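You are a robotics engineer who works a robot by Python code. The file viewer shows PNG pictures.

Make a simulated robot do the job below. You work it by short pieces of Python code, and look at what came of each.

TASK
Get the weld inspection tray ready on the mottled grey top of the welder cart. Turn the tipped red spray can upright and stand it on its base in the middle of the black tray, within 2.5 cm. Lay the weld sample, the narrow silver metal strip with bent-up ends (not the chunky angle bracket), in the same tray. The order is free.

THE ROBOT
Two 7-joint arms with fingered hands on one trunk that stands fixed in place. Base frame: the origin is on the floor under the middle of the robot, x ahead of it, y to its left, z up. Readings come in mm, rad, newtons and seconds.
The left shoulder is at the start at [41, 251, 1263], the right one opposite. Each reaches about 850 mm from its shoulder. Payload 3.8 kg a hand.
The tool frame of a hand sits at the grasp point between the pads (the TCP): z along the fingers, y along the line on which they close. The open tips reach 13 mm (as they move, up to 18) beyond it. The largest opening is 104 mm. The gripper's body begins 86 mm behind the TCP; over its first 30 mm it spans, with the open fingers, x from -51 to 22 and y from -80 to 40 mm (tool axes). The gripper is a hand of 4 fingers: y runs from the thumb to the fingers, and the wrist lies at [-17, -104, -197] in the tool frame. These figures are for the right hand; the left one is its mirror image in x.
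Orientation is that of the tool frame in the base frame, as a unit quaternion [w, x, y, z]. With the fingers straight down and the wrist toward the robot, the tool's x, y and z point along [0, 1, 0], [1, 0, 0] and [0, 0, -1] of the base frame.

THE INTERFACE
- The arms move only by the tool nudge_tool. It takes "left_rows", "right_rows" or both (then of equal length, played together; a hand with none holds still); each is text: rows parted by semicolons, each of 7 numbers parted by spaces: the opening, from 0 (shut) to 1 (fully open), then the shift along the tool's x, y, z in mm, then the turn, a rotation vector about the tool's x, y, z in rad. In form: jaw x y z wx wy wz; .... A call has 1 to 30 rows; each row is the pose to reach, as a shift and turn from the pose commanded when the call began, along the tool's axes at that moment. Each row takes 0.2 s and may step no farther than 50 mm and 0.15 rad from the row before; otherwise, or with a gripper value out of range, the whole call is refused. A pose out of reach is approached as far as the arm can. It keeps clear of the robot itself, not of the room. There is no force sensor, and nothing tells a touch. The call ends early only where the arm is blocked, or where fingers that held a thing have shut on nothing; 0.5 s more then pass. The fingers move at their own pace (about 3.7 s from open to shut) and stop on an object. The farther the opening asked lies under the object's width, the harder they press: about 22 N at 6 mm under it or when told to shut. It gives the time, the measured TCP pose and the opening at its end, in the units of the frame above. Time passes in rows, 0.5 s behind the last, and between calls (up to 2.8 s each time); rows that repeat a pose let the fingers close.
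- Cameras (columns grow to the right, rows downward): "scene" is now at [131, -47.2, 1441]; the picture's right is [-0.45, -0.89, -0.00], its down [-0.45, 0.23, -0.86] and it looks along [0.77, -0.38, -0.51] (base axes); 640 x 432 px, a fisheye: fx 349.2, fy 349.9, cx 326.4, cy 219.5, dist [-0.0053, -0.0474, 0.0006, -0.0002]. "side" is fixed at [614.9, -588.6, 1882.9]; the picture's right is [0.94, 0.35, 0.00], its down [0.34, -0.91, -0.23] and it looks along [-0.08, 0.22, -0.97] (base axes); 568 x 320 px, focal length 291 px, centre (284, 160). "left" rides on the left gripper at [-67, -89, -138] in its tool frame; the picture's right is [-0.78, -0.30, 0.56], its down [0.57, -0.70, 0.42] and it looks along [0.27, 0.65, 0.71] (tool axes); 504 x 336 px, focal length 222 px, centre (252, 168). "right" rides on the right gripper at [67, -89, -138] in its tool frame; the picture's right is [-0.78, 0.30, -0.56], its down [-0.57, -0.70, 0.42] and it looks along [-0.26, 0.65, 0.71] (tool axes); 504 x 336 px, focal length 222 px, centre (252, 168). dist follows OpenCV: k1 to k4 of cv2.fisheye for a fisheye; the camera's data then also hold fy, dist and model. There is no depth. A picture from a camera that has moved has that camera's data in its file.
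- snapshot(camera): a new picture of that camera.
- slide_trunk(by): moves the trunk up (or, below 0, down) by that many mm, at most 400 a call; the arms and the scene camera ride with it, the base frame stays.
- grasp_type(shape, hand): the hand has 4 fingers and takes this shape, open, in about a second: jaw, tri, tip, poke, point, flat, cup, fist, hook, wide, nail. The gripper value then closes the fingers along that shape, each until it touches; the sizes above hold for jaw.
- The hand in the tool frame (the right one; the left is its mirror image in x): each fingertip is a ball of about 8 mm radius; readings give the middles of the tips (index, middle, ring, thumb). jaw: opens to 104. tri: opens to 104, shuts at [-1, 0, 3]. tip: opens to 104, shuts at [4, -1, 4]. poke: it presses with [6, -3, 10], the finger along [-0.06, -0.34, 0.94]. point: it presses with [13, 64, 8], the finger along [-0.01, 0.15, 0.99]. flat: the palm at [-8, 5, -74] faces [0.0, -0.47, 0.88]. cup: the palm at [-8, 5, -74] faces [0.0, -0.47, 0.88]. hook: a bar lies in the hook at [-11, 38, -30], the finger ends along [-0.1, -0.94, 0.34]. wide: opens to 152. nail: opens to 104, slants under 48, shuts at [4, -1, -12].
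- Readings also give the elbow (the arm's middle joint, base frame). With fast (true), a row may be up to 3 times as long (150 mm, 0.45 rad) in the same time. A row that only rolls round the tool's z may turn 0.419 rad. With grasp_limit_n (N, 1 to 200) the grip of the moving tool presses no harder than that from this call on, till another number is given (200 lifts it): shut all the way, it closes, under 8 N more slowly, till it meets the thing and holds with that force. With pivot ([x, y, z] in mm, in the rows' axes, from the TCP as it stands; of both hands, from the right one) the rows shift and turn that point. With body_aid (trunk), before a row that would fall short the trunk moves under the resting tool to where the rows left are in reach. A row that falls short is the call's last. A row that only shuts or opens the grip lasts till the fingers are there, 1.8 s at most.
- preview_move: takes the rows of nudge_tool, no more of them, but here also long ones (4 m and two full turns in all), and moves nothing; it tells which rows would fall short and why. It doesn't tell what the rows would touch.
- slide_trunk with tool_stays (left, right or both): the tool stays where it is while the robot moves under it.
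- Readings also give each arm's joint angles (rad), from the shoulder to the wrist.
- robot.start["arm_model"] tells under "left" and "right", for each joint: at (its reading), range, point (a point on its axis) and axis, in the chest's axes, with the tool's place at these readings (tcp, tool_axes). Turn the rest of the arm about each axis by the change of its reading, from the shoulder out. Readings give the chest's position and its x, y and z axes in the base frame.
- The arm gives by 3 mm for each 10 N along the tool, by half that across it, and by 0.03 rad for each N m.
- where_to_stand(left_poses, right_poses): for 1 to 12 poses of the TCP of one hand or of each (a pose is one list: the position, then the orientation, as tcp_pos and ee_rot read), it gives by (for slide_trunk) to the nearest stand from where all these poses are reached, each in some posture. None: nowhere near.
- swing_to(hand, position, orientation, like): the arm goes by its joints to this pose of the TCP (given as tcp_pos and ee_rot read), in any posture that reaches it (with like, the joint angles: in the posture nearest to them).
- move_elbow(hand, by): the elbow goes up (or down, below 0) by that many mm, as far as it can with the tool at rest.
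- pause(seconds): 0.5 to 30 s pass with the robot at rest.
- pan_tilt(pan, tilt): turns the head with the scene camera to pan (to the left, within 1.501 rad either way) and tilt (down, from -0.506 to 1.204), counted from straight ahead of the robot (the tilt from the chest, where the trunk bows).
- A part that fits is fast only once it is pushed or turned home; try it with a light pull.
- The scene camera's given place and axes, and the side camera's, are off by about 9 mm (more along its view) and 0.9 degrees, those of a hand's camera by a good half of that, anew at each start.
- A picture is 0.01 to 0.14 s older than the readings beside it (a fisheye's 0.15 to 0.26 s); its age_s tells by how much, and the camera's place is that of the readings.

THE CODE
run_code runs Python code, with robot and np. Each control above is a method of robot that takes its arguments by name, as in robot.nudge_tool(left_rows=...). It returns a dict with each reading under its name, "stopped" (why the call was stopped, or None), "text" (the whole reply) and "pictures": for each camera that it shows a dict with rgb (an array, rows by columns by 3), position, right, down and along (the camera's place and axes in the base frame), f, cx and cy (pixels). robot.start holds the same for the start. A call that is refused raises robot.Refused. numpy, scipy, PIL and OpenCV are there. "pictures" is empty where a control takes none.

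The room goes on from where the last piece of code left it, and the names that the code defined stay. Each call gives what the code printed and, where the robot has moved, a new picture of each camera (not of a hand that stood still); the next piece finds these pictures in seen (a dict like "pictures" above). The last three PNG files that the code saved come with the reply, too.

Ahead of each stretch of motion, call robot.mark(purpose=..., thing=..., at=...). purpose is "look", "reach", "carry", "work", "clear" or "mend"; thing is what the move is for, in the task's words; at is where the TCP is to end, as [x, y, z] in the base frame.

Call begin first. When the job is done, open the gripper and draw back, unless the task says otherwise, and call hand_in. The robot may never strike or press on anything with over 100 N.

Request:
begin()

```text
The code runs in /workdir/runs/start0.
time_s: 0.0
left_tcp_pos: [428.0, -56.8, 1131.2]
left_ee_rot: [-0.001, 0.707, 0.708, 0.0]
left_finger_gap: 103.6
left_shape: jaw
left_fingertips: [[-12.2, 58.7, 2.4], [11.1, 60.9, 3.6], [34.9, 60.4, -0.2], [-0.1, -60.2, 1.2]]
left_joint angles: [1.471, 0.049, -1.223, 1.909, 0.829, -2.014, 1.536]
left_elbow: [363.1, 238.8, 1224.7]
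right_tcp_pos: [344.7, -437.8, 1099.3]
right_ee_rot: [-0.001, 0.707, 0.707, 0.0]
right_finger_gap: 103.8
right_shape: jaw
right_fingertips: [[11.6, 58.9, 3.0], [-11.0, 60.0, 4.3], [-34.5, 58.9, 0.0], [0.4, -59.0, 1.0]]
right_joint angles: [0.148, 2.559, -0.681, 2.382, 1.005, -0.04, 1.272]
right_elbow: [40.3, -443.9, 1522.8]
trunk travel left (down, up): [-414.0, 342.0]
chest position: [25.2, -1.2, 1264.0]
chest axes: [[0.9983, 0.0001, -0.0577], [0.0, 1.0, 0.0014], [0.0577, -0.0014, 0.9983]]
head pan, tilt: [-0.464, 0.531]
at 0 s; pictures: scene, right, left, side
```

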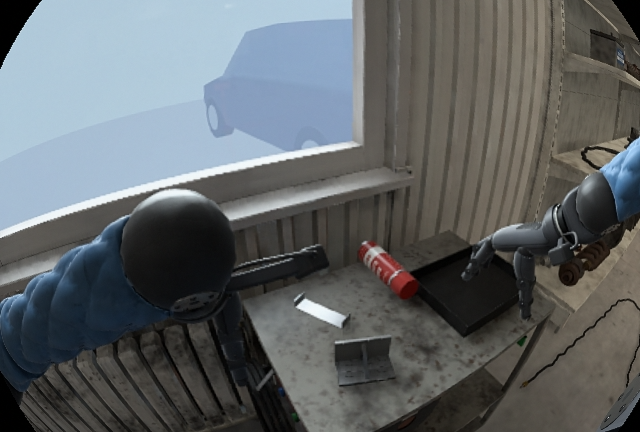

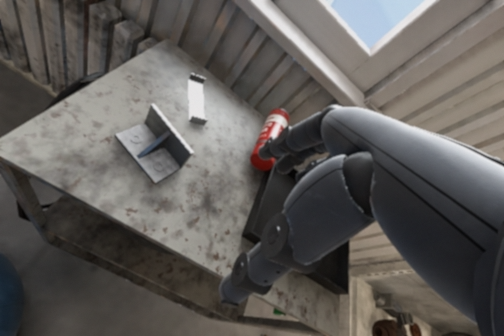

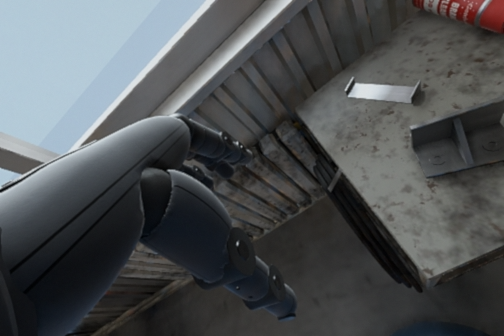

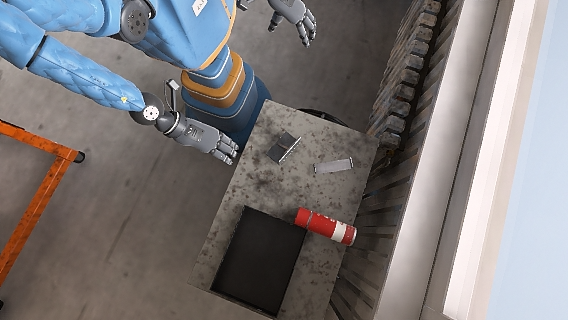

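```python
import numpy as np, cv2
from PIL import Image
S=robot.start
print(S.keys())
for k,v in S['pictures'].items():
    print(k,{a:(b if a!='rgb' else b.shape) for a,b in v.items()})
print(S['arm_model'])
def crop(p,box,s,name):
    im=Image.fromarray(p['rgb']).crop(box); im=im.resize((im.width*s,im.height*s),Image.BICUBIC); im.save(name)
P0=S['pictures']
crop(P0['side'],(180,90,400,320),5,'a.png')
crop(P0['scene'],(270,210,560,410),4,'b.png')
crop(P0['right'],(90,40,370,320),4,'c.png')
```

```text
dict_keys(['stopped', 'text', 'time_s', 'left_tcp_pos', 'left_ee_rot', 'left_finger_gap', 'left_shape', 'left_fingertips', 'left_joint angles', 'left_elbow', 'right_tcp_pos', 'right_ee_rot', 'right_finger_gap', 'right_shape', 'right_fingertips', 'right_joint angles', 'right_elbow', 'trunk travel left (down, up)', 'chest position', 'chest axes', 'head pan, tilt', 'pictures', 'arm_model'])
scene {'position': array([ 131. ,  -47.2, 1441. ]), 'right': array([-4.470e-01, -8.945e-01, -1.000e-04]), 'down': array([-0.4546,  0.2273, -0.8612]), 'along': array([ 0.7704, -0.3849, -0.5082]), 'f': 349.2, 'cx': 326.4, 'cy': 219.5, 'fy': 349.9, 'dist': array([-0.0053, -0.0474,  0.0006, -0.0002]), 'model': 'fisheye', 'age_s': 0.181, 'rgb': (432, 640, 3)}
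right {'position': array([ 256.5, -372.7, 1236.8]), 'right': array([ 0.2985, -0.7764,  0.555 ]), 'down': array([-0.7022, -0.5725, -0.4233]), 'along': array([ 0.6464, -0.2633, -0.7161]), 'f': 221.9, 'cx': 252.0, 'cy': 168.0, 'age_s': 0.042, 'rgb': (336, 504, 3)}
left {'position': array([ 340.1, -124.2, 1270.1]), 'right': array([-0.2963, -0.776 , -0.5568]), 'down': array([-0.7024,  0.572 , -0.4235]), 'along': array([ 0.6472,  0.2657, -0.7146]), 'f': 221.9, 'cx': 252.0, 'cy': 168.0, 'age_s': 0.039, 'rgb': (336, 504, 3)}
side {'position': array([ 614.9, -588.6, 1882.9]), 'right': array([0.9355, 0.3534, 0.    ]), 'down': array([ 0.3437, -0.9096, -0.2334]), 'along': array([-0.0825,  0.2183, -0.9724]), 'f': 290.7, 'cx': 284.0, 'cy': 160.0, 'age_s': 0.066, 'rgb': (320, 568, 3)}
{'left': {'at': [1.47061, 0.04922, -1.2233, 1.90852, 0.82851, -2.01481, 1.53624], 'range': [[-1.15192, 2.96706], [-0.40143, 2.56563], [-2.56563, 2.56563], [0.03491, 2.51327], [-2.86234, 2.86234], [-2.00713, 2.00713], [-3.00197, 3.00197]], 'point': [[16.8, 183.4, 0.5], [16.8, 252.4, 0.4], [113.0, 257.1, -9.1], [339.7, 240.4, -21.1], [343.9, 146.7, 12.7], [292.4, -35.8, 83.3], [328.0, -35.9, 41.4]], 'axis': [[-0.0001, -1.0, 0.0014], [0.0975, 0.0013, 0.9952], [-0.994, -0.049, 0.0975], [-0.0751, -0.3414, -0.9369], [0.2547, 0.9018, -0.3491], [-0.7612, -0.0357, -0.6476], [-0.648, 0.0016, 0.7616]], 'slides': [False, False, False, False, False, False, False], 'tcp': [408.3, -53.0, -106.7], 'tool_axes': [[0.0002, 1.0, -0.0019], [0.9982, -0.0001, 0.0592], [0.0592, -0.0019, -0.9982]]}, 'right': {'at': [0.14765, 2.55795, -0.6805, 2.3822, 1.00531, -0.03962, 1.27217], 'range': [[-1.15192, 2.96706], [-0.40143, 2.56563], [-2.56563, 2.56563], [0.03491, 2.51327], [-2.86234, 2.86234], [-2.00713, 2.00713], [-3.00197, 3.00197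]], 'point': [[16.8, -179.9, 1.0], [16.8, -248.9, 1.1], [4.7, -302.1, 80.9], [0.8, -441.7, 260.6], [78.3, -460.7, 200.8], [210.9, -453.2, 48.1], [246.5, -453.2, 6.1]], 'axis': [[-0.0001, -1.0, 0.0014], [-0.9888, -0.0001, -0.1495], [-0.1248, -0.5499, 0.8259], [0.5581, 0.6493, 0.5166], [0.6553, 0.0371, -0.7545], [0.7288, -0.2936, 0.6186], [0.6469, -0.0008, -0.7626]], 'slides': [False, False, False, False, False, False, False], 'tcp': [326.5, -436.6, -142.1], 'tool_axes': [[0.0, 1.0, -0.001], [0.9983, 0.0, 0.0577], [0.0577, -0.001, -0.9983]]}}
at 0 s; pictures: a.png, b.png, c.png
```

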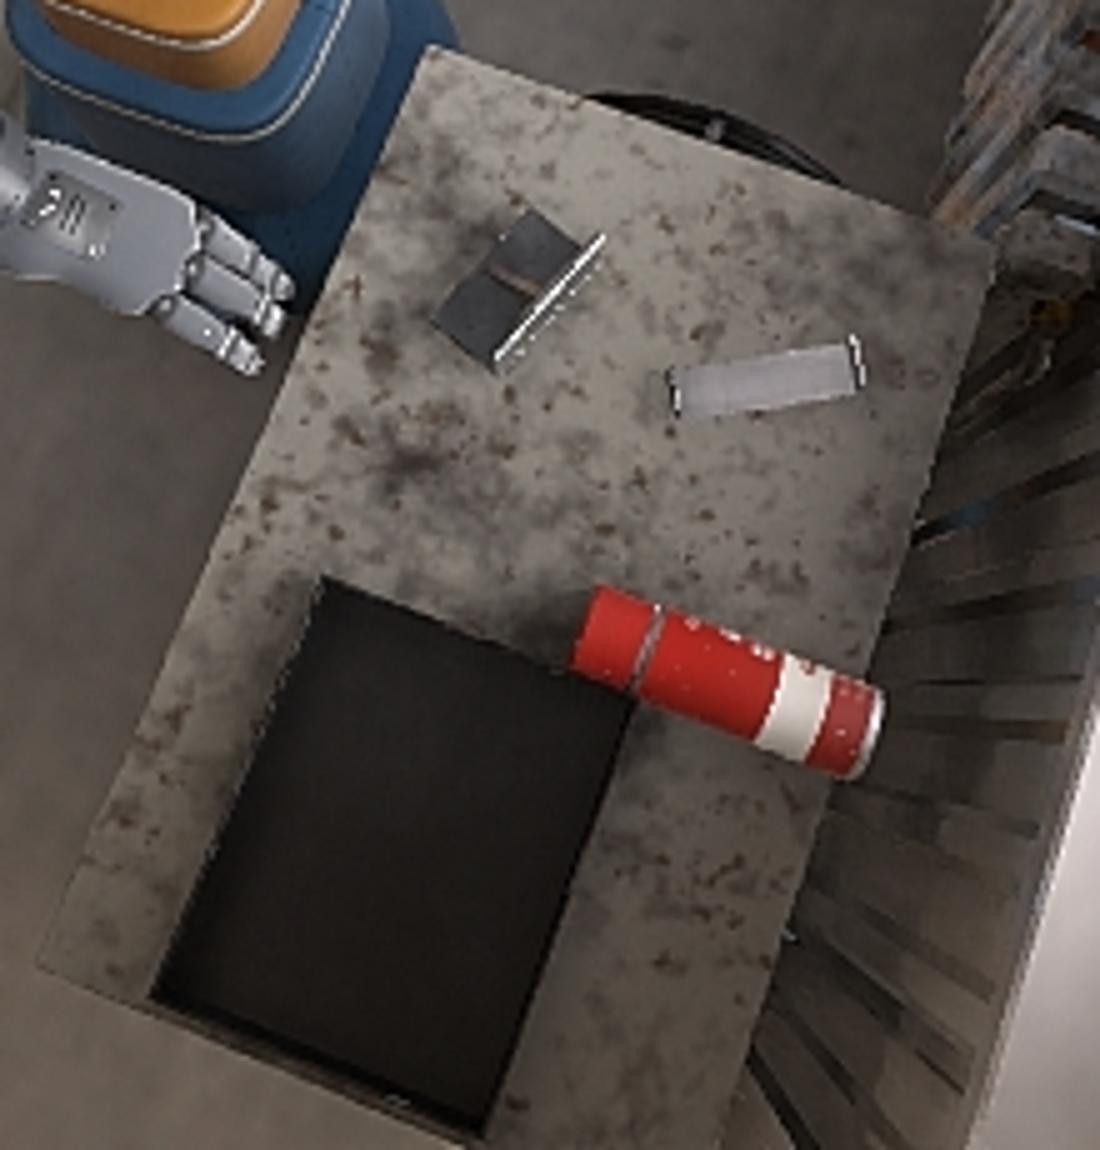

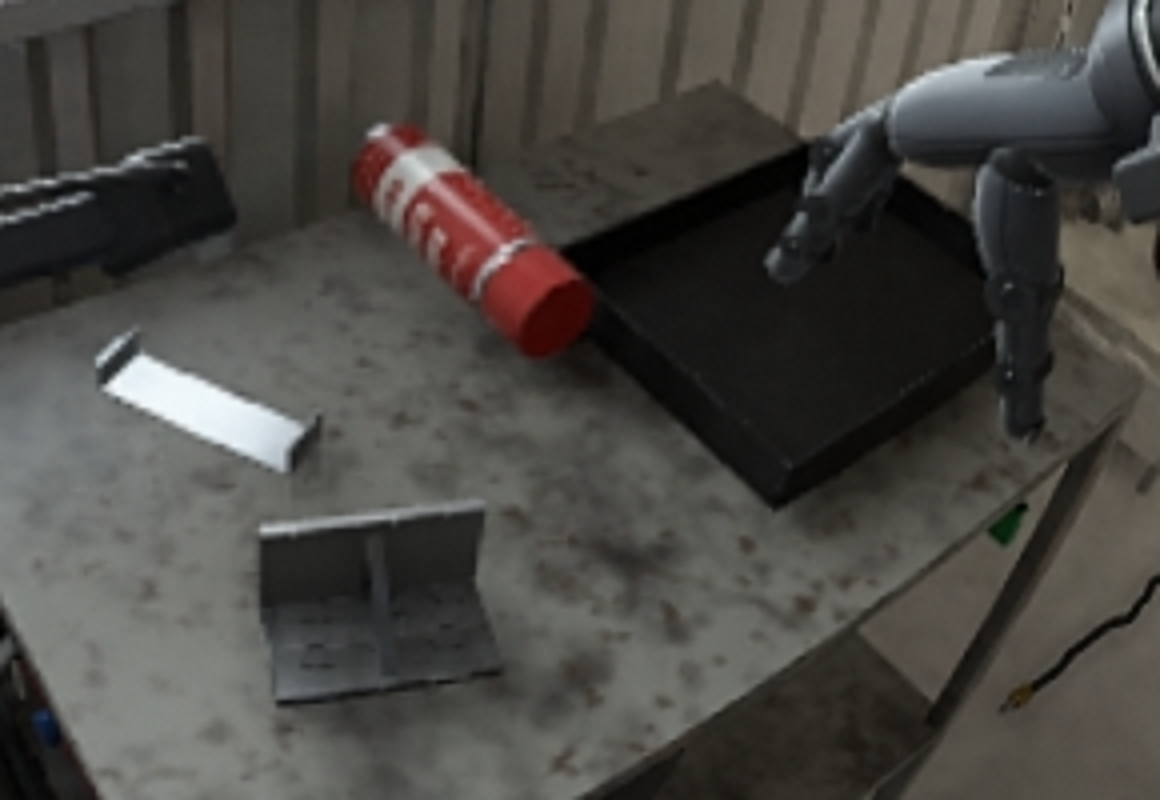

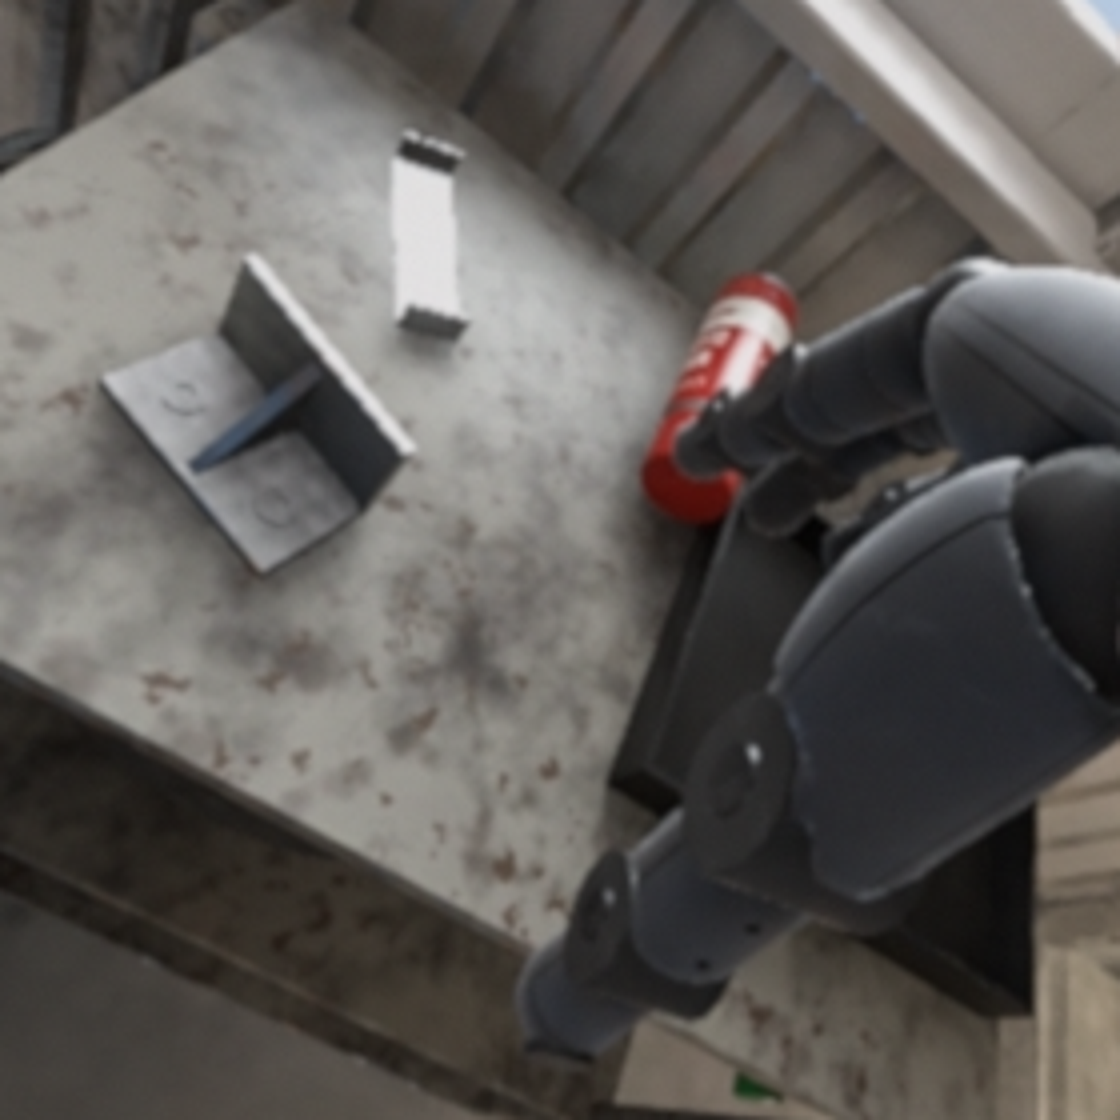

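```python
from scipy.spatial.transform import Rotation as Rot
from scipy.optimize import least_squares
def ray(p,uv):
    u,v=uv
    if p.get('model')=='fisheye':
        x=(u-p['cx'])/p['f']; y=(v-p['cy'])/p['fy']; td=np.hypot(x,y); k=p['dist']; t=td
        for _ in range(20):
            t=td/(1+k[0]*t**2+k[1]*t**4+k[2]*t**6+k[3]*t**8)
        d=np.array([np.sin(t)*x/td,np.sin(t)*y/td,np.cos(t)])
    else:
        d=np.array([(u-p['cx'])/p['f'],(v-p['cy'])/p['f'],1.])
    d=d[0]*p['right']+d[1]*p['down']+d[2]*p['along']
    return np.array(p['position'],float),d/np.linalg.norm(d)
def proj(p,X):
    d=np.array(X,float)-p['position']; c=np.array([d@p['right'],d@p['down'],d@p['along']])
    if p.get('model')=='fisheye':
        r=np.hypot(c[0],c[1]); t=np.arctan2(r,c[2]); k=p['dist']; td=t*(1+k[0]*t**2+k[1]*t**4+k[2]*t**6+k[3]*t**8)
        return np.array([p['cx']+p['f']*td*c[0]/r,p['cy']+p['fy']*td*c[1]/r])
    return np.array([p['cx']+p['f']*c[0]/c[2],p['cy']+p['f']*c[1]/c[2]])
def tri(obs):
    A=np.zeros((3,3));b=np.zeros(3);rs=[]
    for p,uv in obs:
        o,d=ray(p,uv);M=np.eye(3)-np.outer(d,d);A+=M;b+=M@o;rs.append((o,M))
    X=np.linalg.solve(A,b)
    return X,[round(float(np.linalg.norm(M@(X-o))),1) for o,M in rs]
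def onz(p,uv,z):
    o,d=ray(p,uv);return o+d*(z-o[2])/d[2]
np.set_printoptions(precision=3,suppress=True,linewidth=150)
crop(P0['left'],(280,0,504,300),4,'a.png')
def cropg(p,box,s,name,g=0.5):
    a=(255*(p['rgb']/255.)**g).astype(np.uint8)
    im=Image.fromarray(a).crop(box); im=im.resize((im.width*s,im.height*s),Image.BICUBIC); im.save(name)
cropg(P0['side'],(190,190,370,320),7,'b.png')
cropg(P0['scene'],(350,220,560,350),6,'c.png')
```

```text
at 0 s; pictures: a.png, b.png, c.png
```

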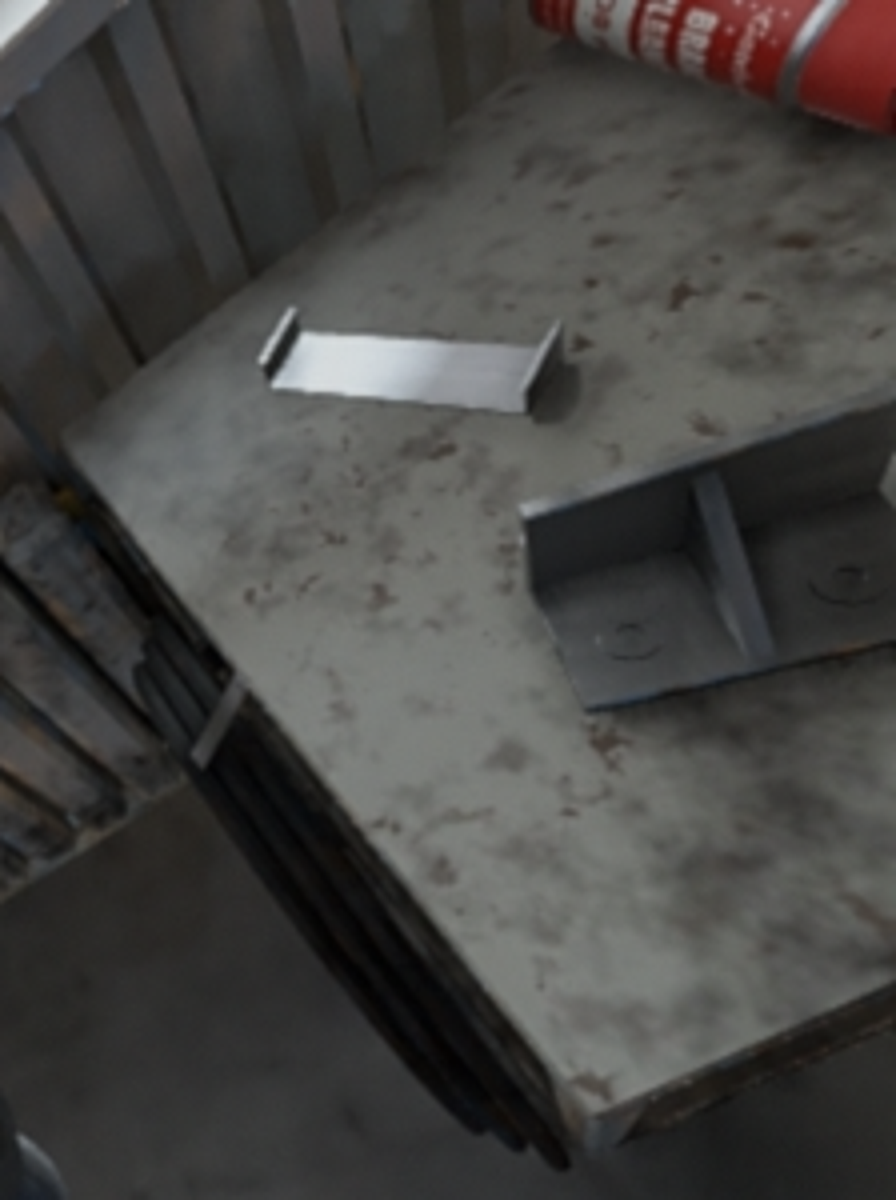

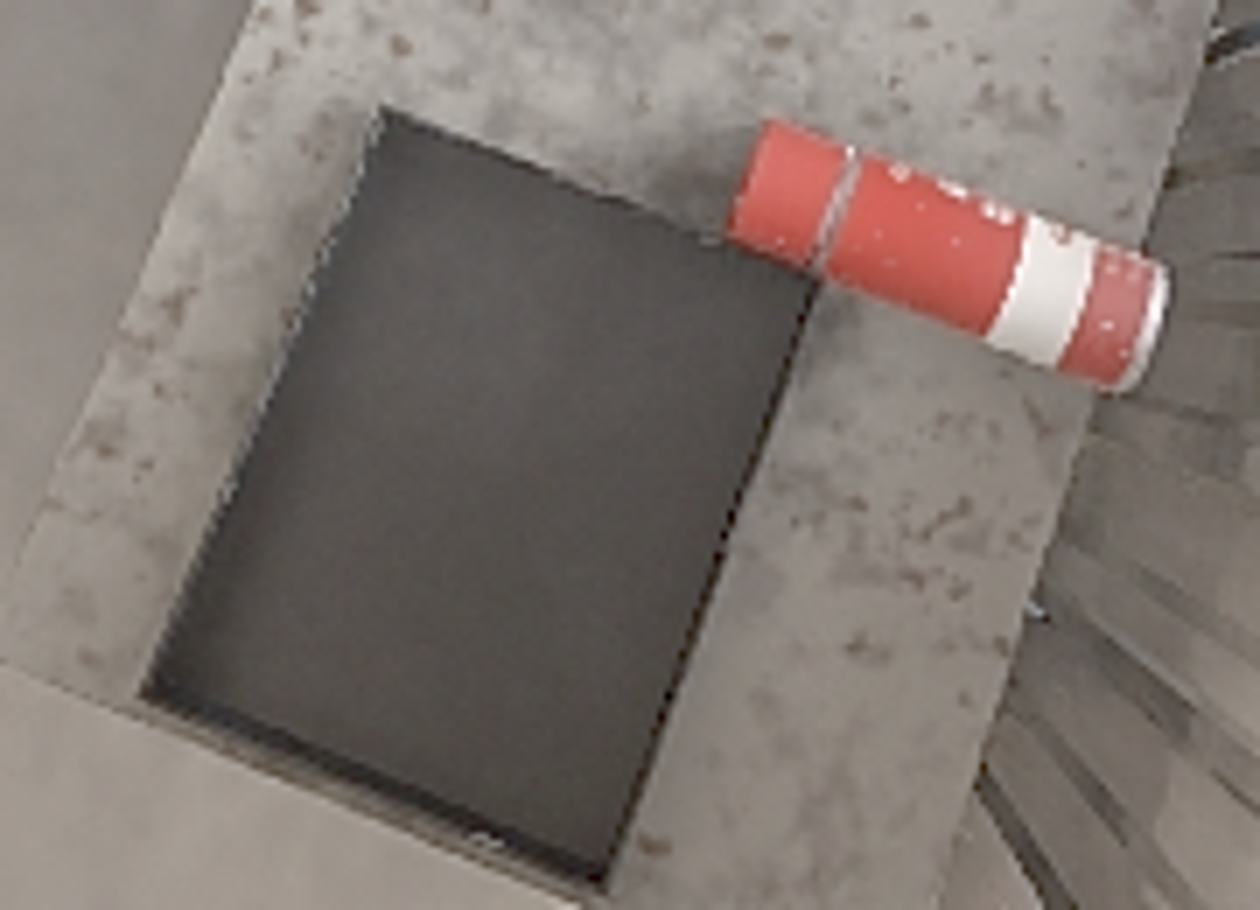

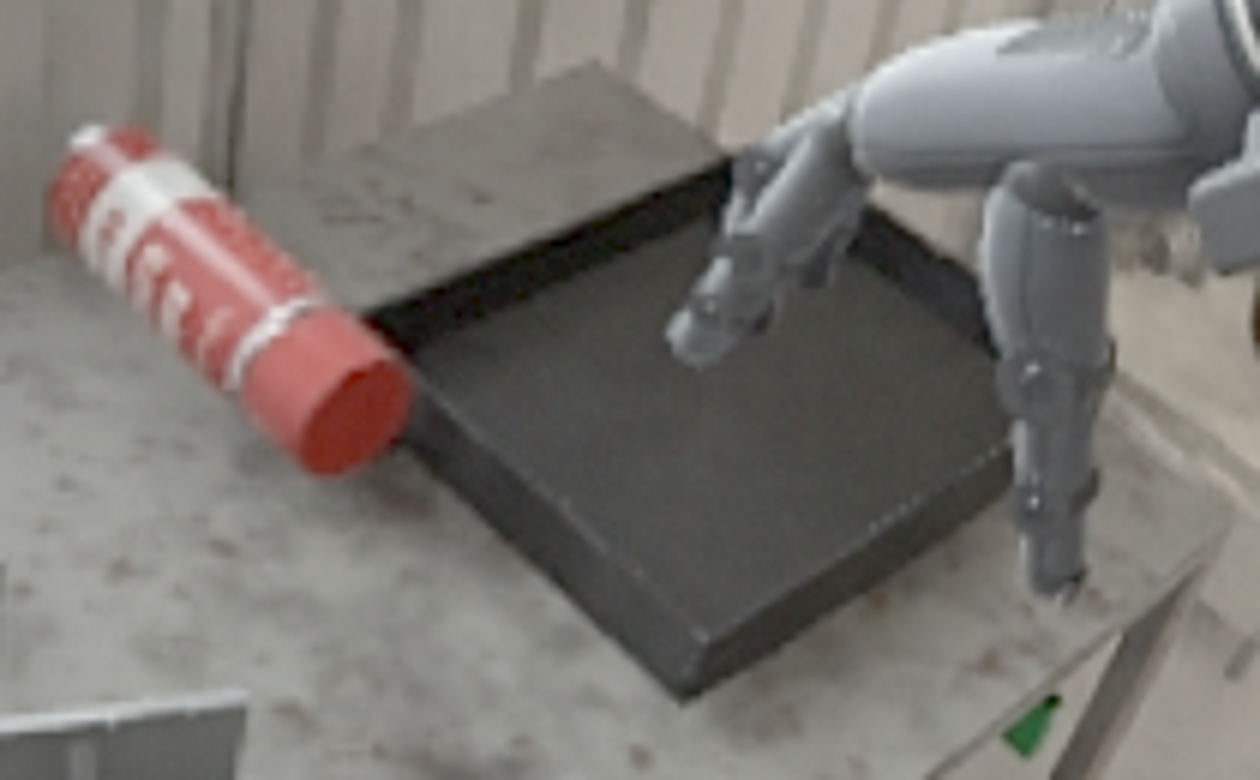

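```python
A=lambda x,y:('side',(180+x/5,90+y/5)); B=lambda x,y:('scene',(270+x/4,210+y/4)); C=lambda x,y:('right',(90+x/4,40+y/4)); D=lambda x,y:('left',(280+x/4,y/4))
E=lambda x,y:('side',(190+x/7,190+y/7)); F=lambda x,y:('scene',(350+x/6,220+y/6))
pts={
'T_nl':[A(428,45),D(590,1120)],
'T_fl':[A(997,243),D(62,437),('scene',(243,300))],
'T_nr':[A(37,963),F(1237,510)],
'Br_tl':[A(603,236),B(260,530),C(250,257),D(522,510)],
'Br_tr':[A(497,360),B(484,503),C(413,452)],
'Br_bl':[A(530,208),B(277,700),C(103,380),D(586,708)],
'Br_br':[A(432,320),B(502,669),C(260,570)],
'S_fl':[A(853,338),B(97,360),C(405,133),D(260,362)],
'S_fr':[A(863,385),B(135,330),C(464,152),D(293,310)],
'S_nl':[A(671,372),B(290,452),C(408,308),D(526,390)],
'S_nr':[A(678,415),B(319,415),C(468,320),D(560,322)],
'Tr_nl':[E(383,107),F(706,640),C(640,765)],
'Tr_nlb':[F(683,705),C(612,782)],
'Tr_nr':[E(138,697),C(1030,1015)],
'Tr_fl':[E(820,283),F(365,318)],
'sp1':[E(400,45),B(747,545),C(548,769)],
'sp2':[E(305,8),B(803,605),C(503,865)],
'sp3':[A(603,528),D(795,241)],
}
for k,o in pts.items():
    print(k,*tri([(P0[c],uv) for c,uv in o]))
cams=['side','scene','right','left']
def adj(p,d):
    q=dict(p); R=Rot.from_rotvec(d[3:]).as_matrix()
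    q['position']=p['position']+d[:3]
    for a in ('right','down','along'): q[a]=R@p[a]
    return q
keys=list(pts)
X0=np.array([tri([(P0[c],uv) for c,uv in pts[k]])[0] for k in keys])
flat=['T_nl','T_fl','T_nr','Tr_nlb','sp1','sp2','sp3']
def res(x):
    d=x[:24].reshape(4,6); X=x[24:-1].reshape(-1,3); r=[]
    Q={c:adj(P0[c],d[i]) for i,c in enumerate(cams)}
    for i,c in enumerate(cams):
        s=1 if i<2 else .55
        r+=list(d[i,:3]/(6*s))+list(d[i,3:]/(0.01*s))
    for k,Xk in zip(keys,X):
        for c,uv in pts[k]: r+=list((proj(Q[c],Xk)-uv)/0.6)
        if k in flat: r.append((Xk[2]-x[-1])/0.5)
    return np.array(r)
sol=least_squares(res,np.r_[np.zeros(24),X0.ravel(),900],loss='soft_l1',x_scale='jac')
d=sol.x[:24].reshape(4,6); print(d, sol.x[-1], sol.cost)
Q0={c:adj(P0[c],d[i]) for i,c in enumerate(cams)}
for k,Xk in zip(keys,sol.x[24:-1].reshape(-1,3)): print(k,Xk,[np.round(proj(Q0[c],Xk)-uv,1) for c,uv in pts[k]])
```

```text
T_nl [ 363.229 -141.958  811.483] [4.2, 4.2]
T_fl [ 835.325 -143.715  805.971] [7.7, 8.5, 11.8]
T_nr [ 358.326 -874.66   823.418] [11.9, 11.9]
Br_tl [ 550.553 -268.568  879.797] [7.7, 13.8, 6.3, 3.8]
Br_tr [ 511.472 -380.236  877.146] [7.2, 13.7, 8.1]
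Br_bl [ 487.85  -246.508  815.908] [6.8, 14.1, 7.9, 2.9]
Br_br [ 447.587 -356.266  815.892] [8.2, 15.4, 8.6]
S_fl [ 750.726 -261.006  836.16 ] [4.4, 13.6, 6.0, 5.2]
S_fr [ 767.192 -294.272  838.865] [5.7, 16.2, 8.5, 4.9]
S_nl [ 631.512 -332.58   830.734] [6.2, 13.8, 6.6, 4.0]
S_nr [ 647.327 -362.737  836.983] [5.9, 15.1, 6.6, 6.1]
Tr_nl [ 450.563 -562.994  854.438] [7.0, 12.9, 6.7]
Tr_nlb [ 444.836 -563.872  823.954] [10.7, 10.7]
Tr_nr [ 454.112 -852.419  862.655] [1.4, 1.4]
Tr_fl [ 682.942 -569.475  845.641] [10.6, 10.6]
sp1 [ 440.042 -530.421  815.777] [8.3, 13.7, 7.1]
sp2 [ 386.437 -529.3    814.348] [7.2, 13.5, 7.6]
sp3 [ 626.307 -455.866  823.989] [2.9, 2.9]
[[-0.383 -0.668  3.758 -0.001  0.005  0.003]
 [10.673 -3.683 -2.711  0.008 -0.017 -0.005]
 [-3.728  1.441  1.363  0.002  0.002  0.001]
 [ 1.055 -0.17  -1.65   0.004 -0.     0.002]] 821.9540184492377 17.794601143329523
T_nl [ 360.384 -142.25   821.915] [array([-0.1, -0.6]), array([ 0.1, -0.1])]
T_fl [ 829.661 -144.568  821.959] [array([-0.3,  0.3]), array([-0.5, -0.2]), array([0. , 0.3])]
T_nr [ 363.451 -874.019  822.059] [array([-0.1,  0.5]), array([-0.4,  1.1])]
Br_tl [ 548.834 -266.883  887.652] [array([-0.5,  0.1]), array([-0.1,  0.1]), array([ 0.1, -0.1]), array([-0.1, -0. ])]
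Br_tr [ 511.191 -378.412  885.026] [array([-0.2,  0. ]), array([-0.2, -0.3]), array([-0.1,  0.2])]
Br_bl [ 488.294 -245.103  823.698] [array([0.4, 0.5]), array([-0. ,  0.3]), array([-0.3, -0.2]), array([ 0.2, -0.3])]
Br_br [ 447.511 -354.394  826.342] [array([-0.3, -0.1]), array([-0.4, -0.2]), array([0. , 0.3])]
S_fl [ 748.387 -259.265  843.877] [array([ 0.4, -0.2]), array([0.2, 0.4]), array([ 0.3, -0.3]), array([0.1, 0.1])]
S_fr [ 765.058 -292.328  845.86 ] [array([0.1, 0. ]), array([ 0.1, -0.7]), array([-0.7,  0.3]), array([-0.,  0.])]
S_nl [ 630.229 -329.997  837.758] [array([ 0. , -0.2]), array([0. , 0.2]), array([0.3, 0. ]), array([-0. , -0.1])]
S_nr [ 646.591 -360.417  843.205] [array([ 0.2, -0. ]), array([ 0.7, -0.9]), array([-0. , -0.1]), array([-0. ,  0.9])]
Tr_nl [ 451.66  -559.948  859.546] [array([ 0.2, -0.3]), array([-0.1,  0.4]), array([0.6, 0.1])]
Tr_nlb [ 452.906 -563.275  821.909] [array([ 0.4, -0.7]), array([-0.6, -0.1])]
Tr_nr [ 450.26  -855.291  859.518] [array([ 0.2, -0. ]), array([0. , 0.1])]
Tr_fl [ 682.301 -565.74   860.422] [array([-0.9,  0.2]), array([-0.6, -0.1])]
sp1 [ 441.076 -527.572  821.945] [array([-0.1,  0. ]), array([0.1, 0.1]), array([ 0. , -0.2])]
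sp2 [ 387.781 -525.516  821.911] [array([ 0.3, -0.4]), array([ 0.3, -0. ]), array([ 0. , -0.1])]
sp3 [ 624.8   -454.522  821.981] [array([0.5, 0. ]), array([0.1, 0.1])]
at 0 s; pictures: none, as the robot has not moved
```

```python
ZT=822
def oz(o,z): return onz(Q0[o[0]],o[1],z)
print('tray',[oz(E(*u),860) for u in [(383,107),(138,697),(820,283),(605,893)]])
print('can',[oz(E(*u),855) for u in [(768,117),(725,236),(855,147),(817,277),(1168,263),(1122,397)]])
print('capcentre', tri([(Q0['scene'],F(357,418)[1]),(Q0['side'],E(746,177)[1])]))
print('strip base', [oz(D(*u),824) for u in [(272,388),(300,332),(527,411)]], [oz(B(*u),824) for u in [(102,388),(140,352),(289,472)]])
for c in ['scene','side','right']:
    Image.fromarray(P0[c]['rgb']).resize((P0[c]['rgb'].shape[1]*2,P0[c]['rgb'].shape[0]*2),Image.BICUBIC).save(c+'.png')
```

```text
tray [array([ 451.504, -561.23 ,  860.   ]), array([ 449.757, -855.472,  860.   ]), array([ 684.815, -564.022,  860.   ]), array([ 684.697, -855.273,  860.   ])]
can [array([ 633.371, -496.969,  855.   ]), array([ 633.544, -559.34 ,  855.   ]), array([ 679.142, -495.46 ,  855.   ]), array([ 682.803, -561.72 ,  855.   ]), array([ 842.292, -493.828,  855.   ]), array([ 840.516, -562.381,  855.   ])]
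capcentre (array([ 634.039, -527.94 ,  853.801]), [1.0, 1.0])
strip base [array([ 744.26 , -258.759,  824.   ]), array([ 767.922, -293.365,  824.   ]), array([ 628.492, -328.536,  824.   ])] [array([ 744.811, -258.924,  824.   ]), array([ 764.728, -294.032,  824.   ]), array([ 628.054, -328.343,  824.   ])]
at 0 s; pictures: scene.png, side.png, right.png
```

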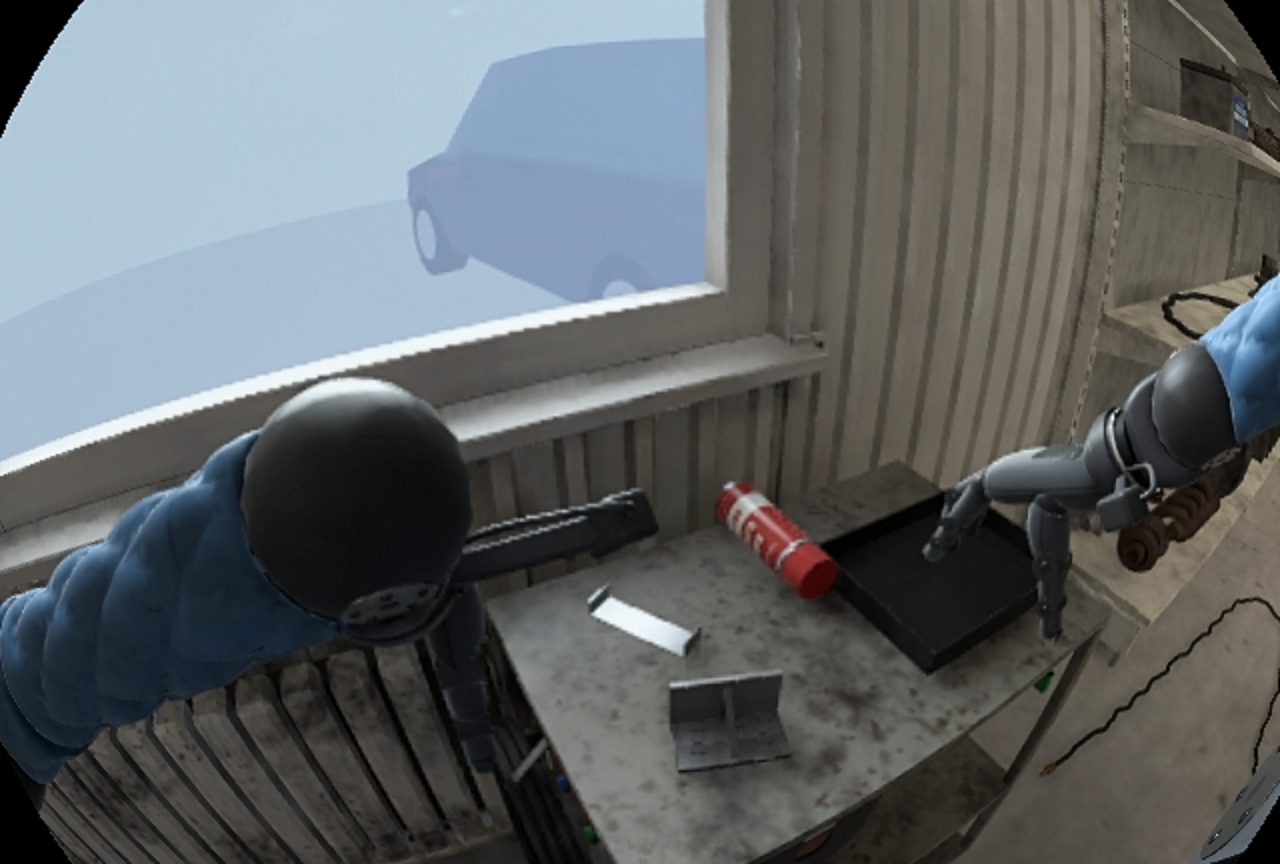

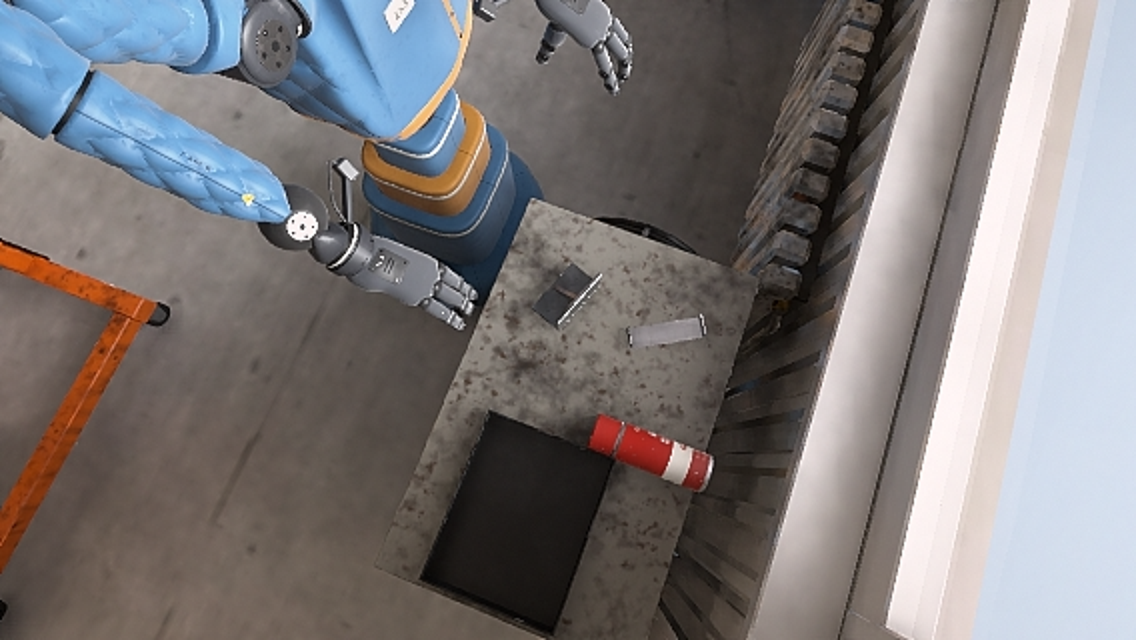

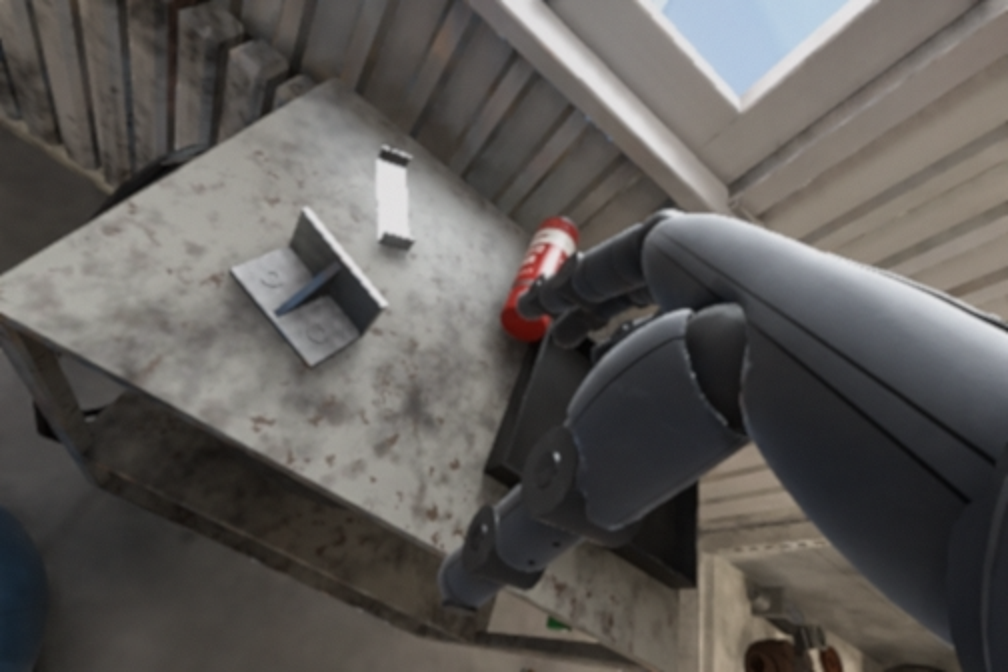

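```python
# sill front top edge (a line along y): intersect in x-z
def xz(obs):
    A_=[];b_=[]
    for c,uv in obs:
        o,d=ray(Q0[c],np.array(uv)/2); n=np.array([d[2],-d[0]]); n/=np.linalg.norm(n); A_.append(n); b_.append(n@o[[0,2]])
    return np.linalg.lstsq(np.array(A_),np.array(b_),rcond=None)[0]
s=xz([('scene',(470,440)),('scene',(820,352)),('side',(760,640)),('side',(914,0))]); print('sill',s, onz(Q0['scene'],(412,176),s[1]))
print('win corner',tri([(Q0['scene'],(361,146)),(Q0['right'],(370,55))]))
def quat(R): q=Rot.from_matrix(R).as_quat(); return [float(q[3]),float(q[0]),float(q[1]),float(q[2])]
def mat(q): return Rot.from_quat([q[1],q[2],q[3],q[0]]).as_matrix()
def Rz(a): return Rot.from_euler('z',a,degrees=True).as_matrix()
def Ry(a): return Rot.from_euler('y',a,degrees=True).as_matrix()
def Rx(a): return Rot.from_euler('x',a,degrees=True).as_matrix()
Rd=np.array([[1,0,0],[0,-1,0],[0,0,-1.]])  # tool x=+X, y=-Y
def pose(p,R): return [float(v) for v in p]+quat(R)
def wts(ps):
    try: r=robot.where_to_stand(right_poses=ps); return r['text']
    except Exception as e: return str(e)
print('strip',wts([pose((697,-311,822),Rz(30.7)@Rd)]))
print('strip place',wts([pose((560,-617,826),Rz(0)@Rd)]))
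for th in (0,10,20,25,30,35,45):
    Rg=Ry(-th)@Rd
    print(th,Rg[:,2],wts([pose((762,-528,855),Rg)]))
for yaw in (0,30,60,90,120):
    print('place',yaw,wts([pose((568,-709,905),Rz(yaw)@Ry(90)@Ry(-30)@Rd)]))
```

```text
sill [ 920.75 1013.07] [ 924.064 -746.514 1013.07 ]
win corner (array([1058.052, -635.719, 1091.665]), [2.2, 2.2])
strip by: -300.0
strip place by: -300.0
0 [ 0.  0. -1.] by: None
10 [ 0.174  0.    -0.985] by: -400.0
20 [ 0.342  0.    -0.94 ] by: -400.0
25 [ 0.423  0.    -0.906] by: -400.0
30 [ 0.5    0.    -0.866] by: -400.0
35 [ 0.574  0.    -0.819] by: -400.0
45 [ 0.707  0.    -0.707] by: -300.0
place 0 by: None
place 30 by: -400.0
place 60 by: -300.0
place 90 by: -200.0
place 120 by: -200.0
at 0 s; pictures: scene, side
```

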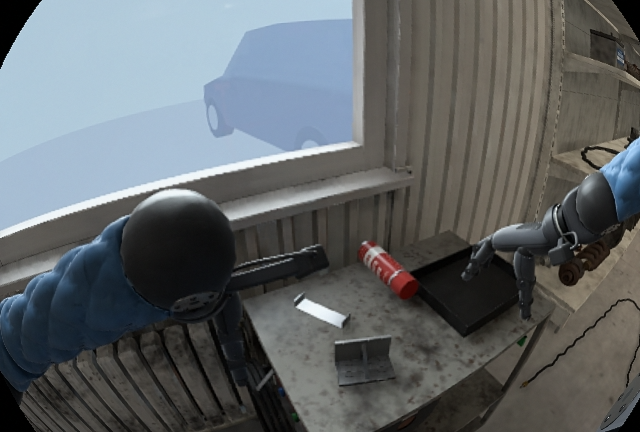

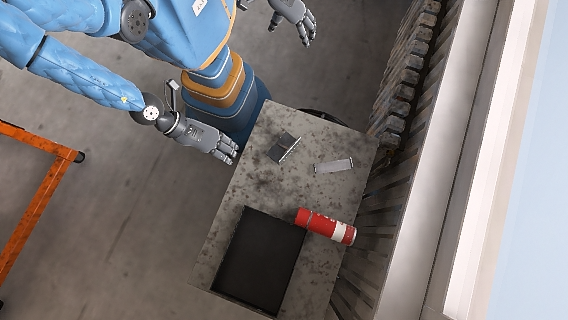

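```python
import time
W=np.array([-17,-104,-197.])
def by(ps):
    r=robot.where_to_stand(right_poses=ps); return r.get('by')
Rg=Ry(-45)@Rd
t=time.time()
for z in (700,800,900,1000,1100,1200):
    out=[]
    for x in range(540,780,20):
        out.append((x,by([pose(np.array([x,-251,z])-Rg@W,Rg)])))
        if out[-1][1] is None: break
    print(z,out,time.time()-t)
print('hook',tri([(Q0['side'],A(717,122)[1]),(Q0['left'],D(198,765)[1]),(Q0['scene'],(258,389))]))
```

```text
700 [(540, -300.0), (560, -300.0), (580, -400.0), (600, -400.0), (620, -400.0), (640, -400.0), (660, -400.0), (680, -400.0), (700, -400.0), (720, -400.0), (740, -400.0), (760, None)] 2.297395944595337
800 [(540, -300.0), (560, -300.0), (580, -300.0), (600, -300.0), (620, -400.0), (640, -400.0), (660, -400.0), (680, -400.0), (700, -400.0), (720, -400.0), (740, -400.0), (760, -400.0)] 4.538705348968506
900 [(540, -200.0), (560, -200.0), (580, -300.0), (600, -300.0), (620, -300.0), (640, -400.0), (660, -400.0), (680, -400.0), (700, -400.0), (720, -400.0), (740, -400.0), (760, -400.0)] 6.749525785446167
1000 [(540, -100.0), (560, -200.0), (580, -200.0), (600, -300.0), (620, -300.0), (640, -300.0), (660, -400.0), (680, -400.0), (700, -400.0), (720, -400.0), (740, -400.0), (760, -400.0)] 8.898398160934448
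1100 [(540, -100.0), (560, -100.0), (580, -200.0), (600, -300.0), (620, -300.0), (640, -400.0), (660, -400.0), (680, -400.0), (700, -400.0), (720, -400.0), (740, None)] 11.047789812088013
1200 [(540, -100.0), (560, -100.0), (580, -200.0), (600, -200.0), (620, -200.0), (640, -200.0), (660, -300.0), (680, None)] 12.623386144638062
hook (array([596.213, -94.755, 753.86 ]), [0.8, 2.7, 2.1])
at 0 s; pictures: scene, side
```

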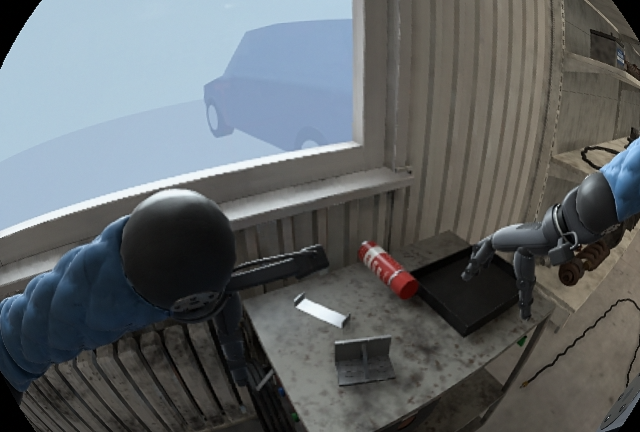

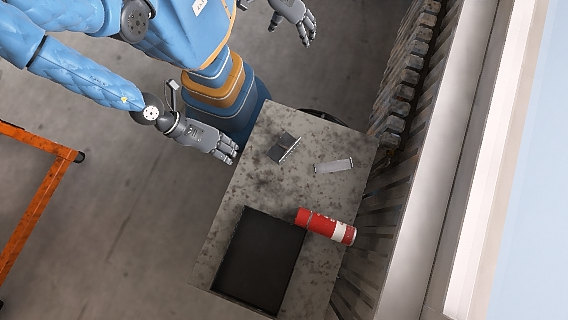

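```python
M=S['arm_model']['right']; q_at=np.array(M['at']); rng=np.array(M['range']); PT=np.array(M['point']); AX=np.array(M['axis']); AX/=np.linalg.norm(AX,axis=1)[:,None]
TA=np.array(M['tool_axes']).T
def fk(q,ch):
    R=np.eye(3);t=np.zeros(3);J=[]
    for i in range(7):
        J.append(R@PT[i]+t)
        Ri=Rot.from_rotvec(AX[i]*(q[i]-q_at[i])).as_matrix()
        t=R@(PT[i]-Ri@PT[i])+t; R=R@Ri
    cp,cR=ch
    return cR@(R@np.array(M['tcp'])+t)+cp, cR@R@TA, [cR@j+cp for j in J]
def chest(r): return np.array(r['chest position']),np.array(r['chest axes']).T
ch0=chest(S)
print(fk(q_at,ch0))
def iks(p,R,ch,n=30,seed=0):
    g=np.random.default_rng(seed);out=[]
    for _ in range(n):
        q0=g.uniform(rng[:,0],rng[:,1])
        def f(q):
            a,b,_=fk(q,ch); return np.r_[(a-p)/100,Rot.from_matrix(b@R.T).as_rotvec()]
        s=least_squares(f,q0,bounds=(rng[:,0],rng[:,1]),max_nfev=60)
        if s.cost<1e-6: out.append(s.x)
    return out
ch1=(np.array([95,-1,1010.]),Ry(12))
for nm,p,R in [('strip',(697,-311,834),Rz(30.7)@Rd),('splace',(560,-617,838),Rd),('can',(762,-528,855),Ry(-25)@Rd),('place',(568,-709,905),Rz(90)@Ry(65)@Rd)]:
    print(nm)
    for q in sorted(iks(np.array(p),R,ch1,25),key=lambda q:q[0]): print(np.round(q,2),np.round(fk(q,ch1)[2][3]))
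```

```text
(array([ 342.946, -437.568, 1102.691]), array([[-0.,  1., -0.],
       [ 1.,  0.,  0.],
       [ 0.,  0., -1.]]), [array([  42.029, -181.1  , 1263.777]), array([  42.035, -250.1  , 1263.78 ]), array([  34.56 , -303.413, 1344.068]), array([  41.035, -443.265, 1523.492]), array([ 114.953, -462.173, 1459.296]), array([ 238.517, -454.446, 1299.215]), array([ 271.633, -454.384, 1255.232])])
strip
[-1.09  2.57  1.18  1.37  1.21 -1.54  1.82] [ 389. -402. 1075.]
[-1.09  2.57  1.18  1.37  1.22 -1.54  1.82] [ 389. -402. 1075.]
[ 1.17 -0.04 -0.01  1.37 -0.62 -1.91  0.74] [ 393. -236.  848.]
[ 1.2   0.15 -0.27  1.37 -0.29 -2.    0.94] [ 394. -291.  856.]
[ 1.2  -0.26  0.29  1.37  2.21  1.75 -2.58] [ 390. -175.  860.]
[ 1.36  0.44 -0.75  1.37  0.29 -2.    1.33] [ 395. -368.  906.]
[ 1.37  0.44 -0.76  1.37 -2.84  2.   -1.8 ] [ 395. -369.  908.]
[ 1.6   0.58 -1.2   1.37 -2.45  1.88 -1.56] [ 394. -403.  967.]
[ 1.67  0.6  -1.32  1.37 -2.35  1.83 -1.5 ] [ 393. -408.  985.]
[ 1.68  0.6  -1.33  1.37 -2.34  1.83 -1.5 ] [ 393. -408.  986.]
[ 1.71  0.61 -1.38  1.37  0.83 -1.81  1.66] [ 393. -409.  994.]
[ 1.74  0.61 -1.44  1.37  0.88 -1.78  1.68] [ 393. -410. 1002.]
[ 1.87  0.61 -1.65  1.37  1.02 -1.69  1.75] [ 391. -411. 1031.]
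[ 2.21  0.5  -2.24  1.37  1.4  -1.38  1.87] [ 387. -384. 1113.]
splace
[-0.64  2.06  0.58  1.44 -1.84  1.45 -1.3 ] [ 252. -527. 1100.]
[-0.49  2.56 -0.18  1.44  1.93 -0.9   1.82] [ 304. -431. 1195.]
[-0.47  2.35  0.07  1.44  1.64 -1.13  1.87] [ 277. -478. 1167.]
[ 1.08  1.   -0.39  1.44 -2.77  2.   -1.79] [ 271. -514.  911.]
[ 1.19  0.21  0.62  1.44  2.21  1.75 -2.66] [ 384. -334.  855.]
[ 1.29  1.15 -0.79  1.44  0.65 -1.91  1.53] [ 256. -535.  955.]
[ 1.31  1.15 -0.83  1.44  0.66 -1.9   1.54] [ 255. -536.  958.]
[ 1.36  0.03  0.89  1.44 -1.22 -1.52  0.36] [ 412. -284.  893.]
[ 1.51  1.21 -1.12  1.44 -2.35  1.84 -1.53] [ 250. -541.  983.]
[ 1.76 -0.14  1.46  1.44  1.42  1.06 -2.83] [ 435. -235. 1004.]
[ 1.89  1.23 -1.64  1.44  0.96 -1.73  1.71] [ 246. -544. 1021.]
[ 2.24  1.19 -2.12  1.44  1.12 -1.61  1.78] [ 246. -540. 1058.]
[ 2.4   0.11  2.38  1.44 -0.04  0.55 -2.03] [ 382. -305. 1177.]
[ 2.45  0.16  2.45  1.44 -0.22  0.56 -1.89] [ 373. -318. 1186.]
[ 2.46  0.17  2.48  1.44  2.85 -0.56  1.29] [ 370. -323. 1188.]
can
[-0.93  2.56  0.55  0.94  1.55 -1.01  2.12] [ 375. -413. 1102.]
[ 1.33  0.32  0.03  0.94  2.74  1.52 -1.8 ] [ 400. -353.  904.]
[ 1.34  0.37 -0.07  0.94  2.84  1.54 -1.75] [ 396. -365.  906.]
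[ 1.37  0.16  0.36  0.94  2.42  1.43 -1.95] [ 413. -313.  907.]
[ 1.42  0.06  0.61  0.94  2.2   1.33 -2.04] [ 421. -285.  919.]
[ 1.49  0.66 -0.8   0.95  0.33 -1.53  1.73] [ 374. -430.  950.]
[ 1.54  0.69 -0.94  0.94 -2.71  1.51 -1.36] [ 372. -437.  962.]
[ 1.61  0.72 -1.11  0.94 -2.59  1.48 -1.3 ] [ 370. -443.  977.]
[ 1.69  0.75 -1.31  0.94 -2.46  1.44 -1.24] [ 368. -448.  993.]
[ 1.74  0.75 -1.42  0.94 -2.39  1.41 -1.21] [ 367. -449. 1003.]
[ 1.96  0.74 -1.9   0.95  1.05 -1.28  2.04] [ 366. -446. 1045.]
[ 2.09 -0.05  2.22  0.94  0.48  0.61 -1.84] [ 425. -256. 1090.]
place
[-0.88  1.66  1.03  1.7   0.39 -1.09  0.16] [ 167. -569. 1020.]
[-0.24  1.81  0.23  1.7  -2.69  1.01 -2.79] [ 173. -561. 1070.]
[ 0.58  1.02  0.12  1.7   0.13 -1.25 -0.49] [ 199. -526.  864.]
[ 0.61  1.31 -0.19  1.7  -2.86  1.19  2.99] [ 172. -560.  939.]
[ 0.61  1.31 -0.2   1.7  -2.86  1.19  2.99] [ 172. -560.  939.]
[ 0.62  1.33 -0.22  1.7  -2.86  1.19  3.  ] [ 172. -561.  942.]
[ 0.69  0.71  0.34  1.7  -0.04 -1.27 -0.84] [ 246. -468.  810.]
[ 0.9   0.36  0.62  1.7  -0.24 -1.21 -1.29] [ 319. -379.  795.]
[ 0.98  0.25  0.72  1.7  -0.3  -1.17 -1.44] [ 343. -350.  804.]
[ 1.11  1.47 -0.86  1.7   0.36 -1.13  0.04] [ 166. -568.  990.]
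[ 1.33 -0.02  1.1   1.7  -0.46 -0.99 -1.93] [ 408. -271.  880.]
[ 1.69 -0.12  1.49  1.7   2.64  0.8   0.75] [ 434. -241.  982.]
[ 1.96 -0.1   1.77  1.7   2.69  0.67  0.38] [ 431. -246. 1059.]
[ 2.06 -0.07  1.89  1.7  -0.41 -0.62 -2.94] [ 425. -254. 1090.]
[ 2.12  1.49 -1.96  1.7  -2.75  1.09 -3.  ] [ 166. -569. 1016.]
[ 2.62  0.34  2.51  1.7   0.22 -0.53  1.91] [ 329. -373. 1213.]
[ 2.66  0.4   2.57  1.7  -2.86  0.55 -1.39] [ 314. -391. 1217.]
at 0 s; pictures: none, as the robot has not moved
```

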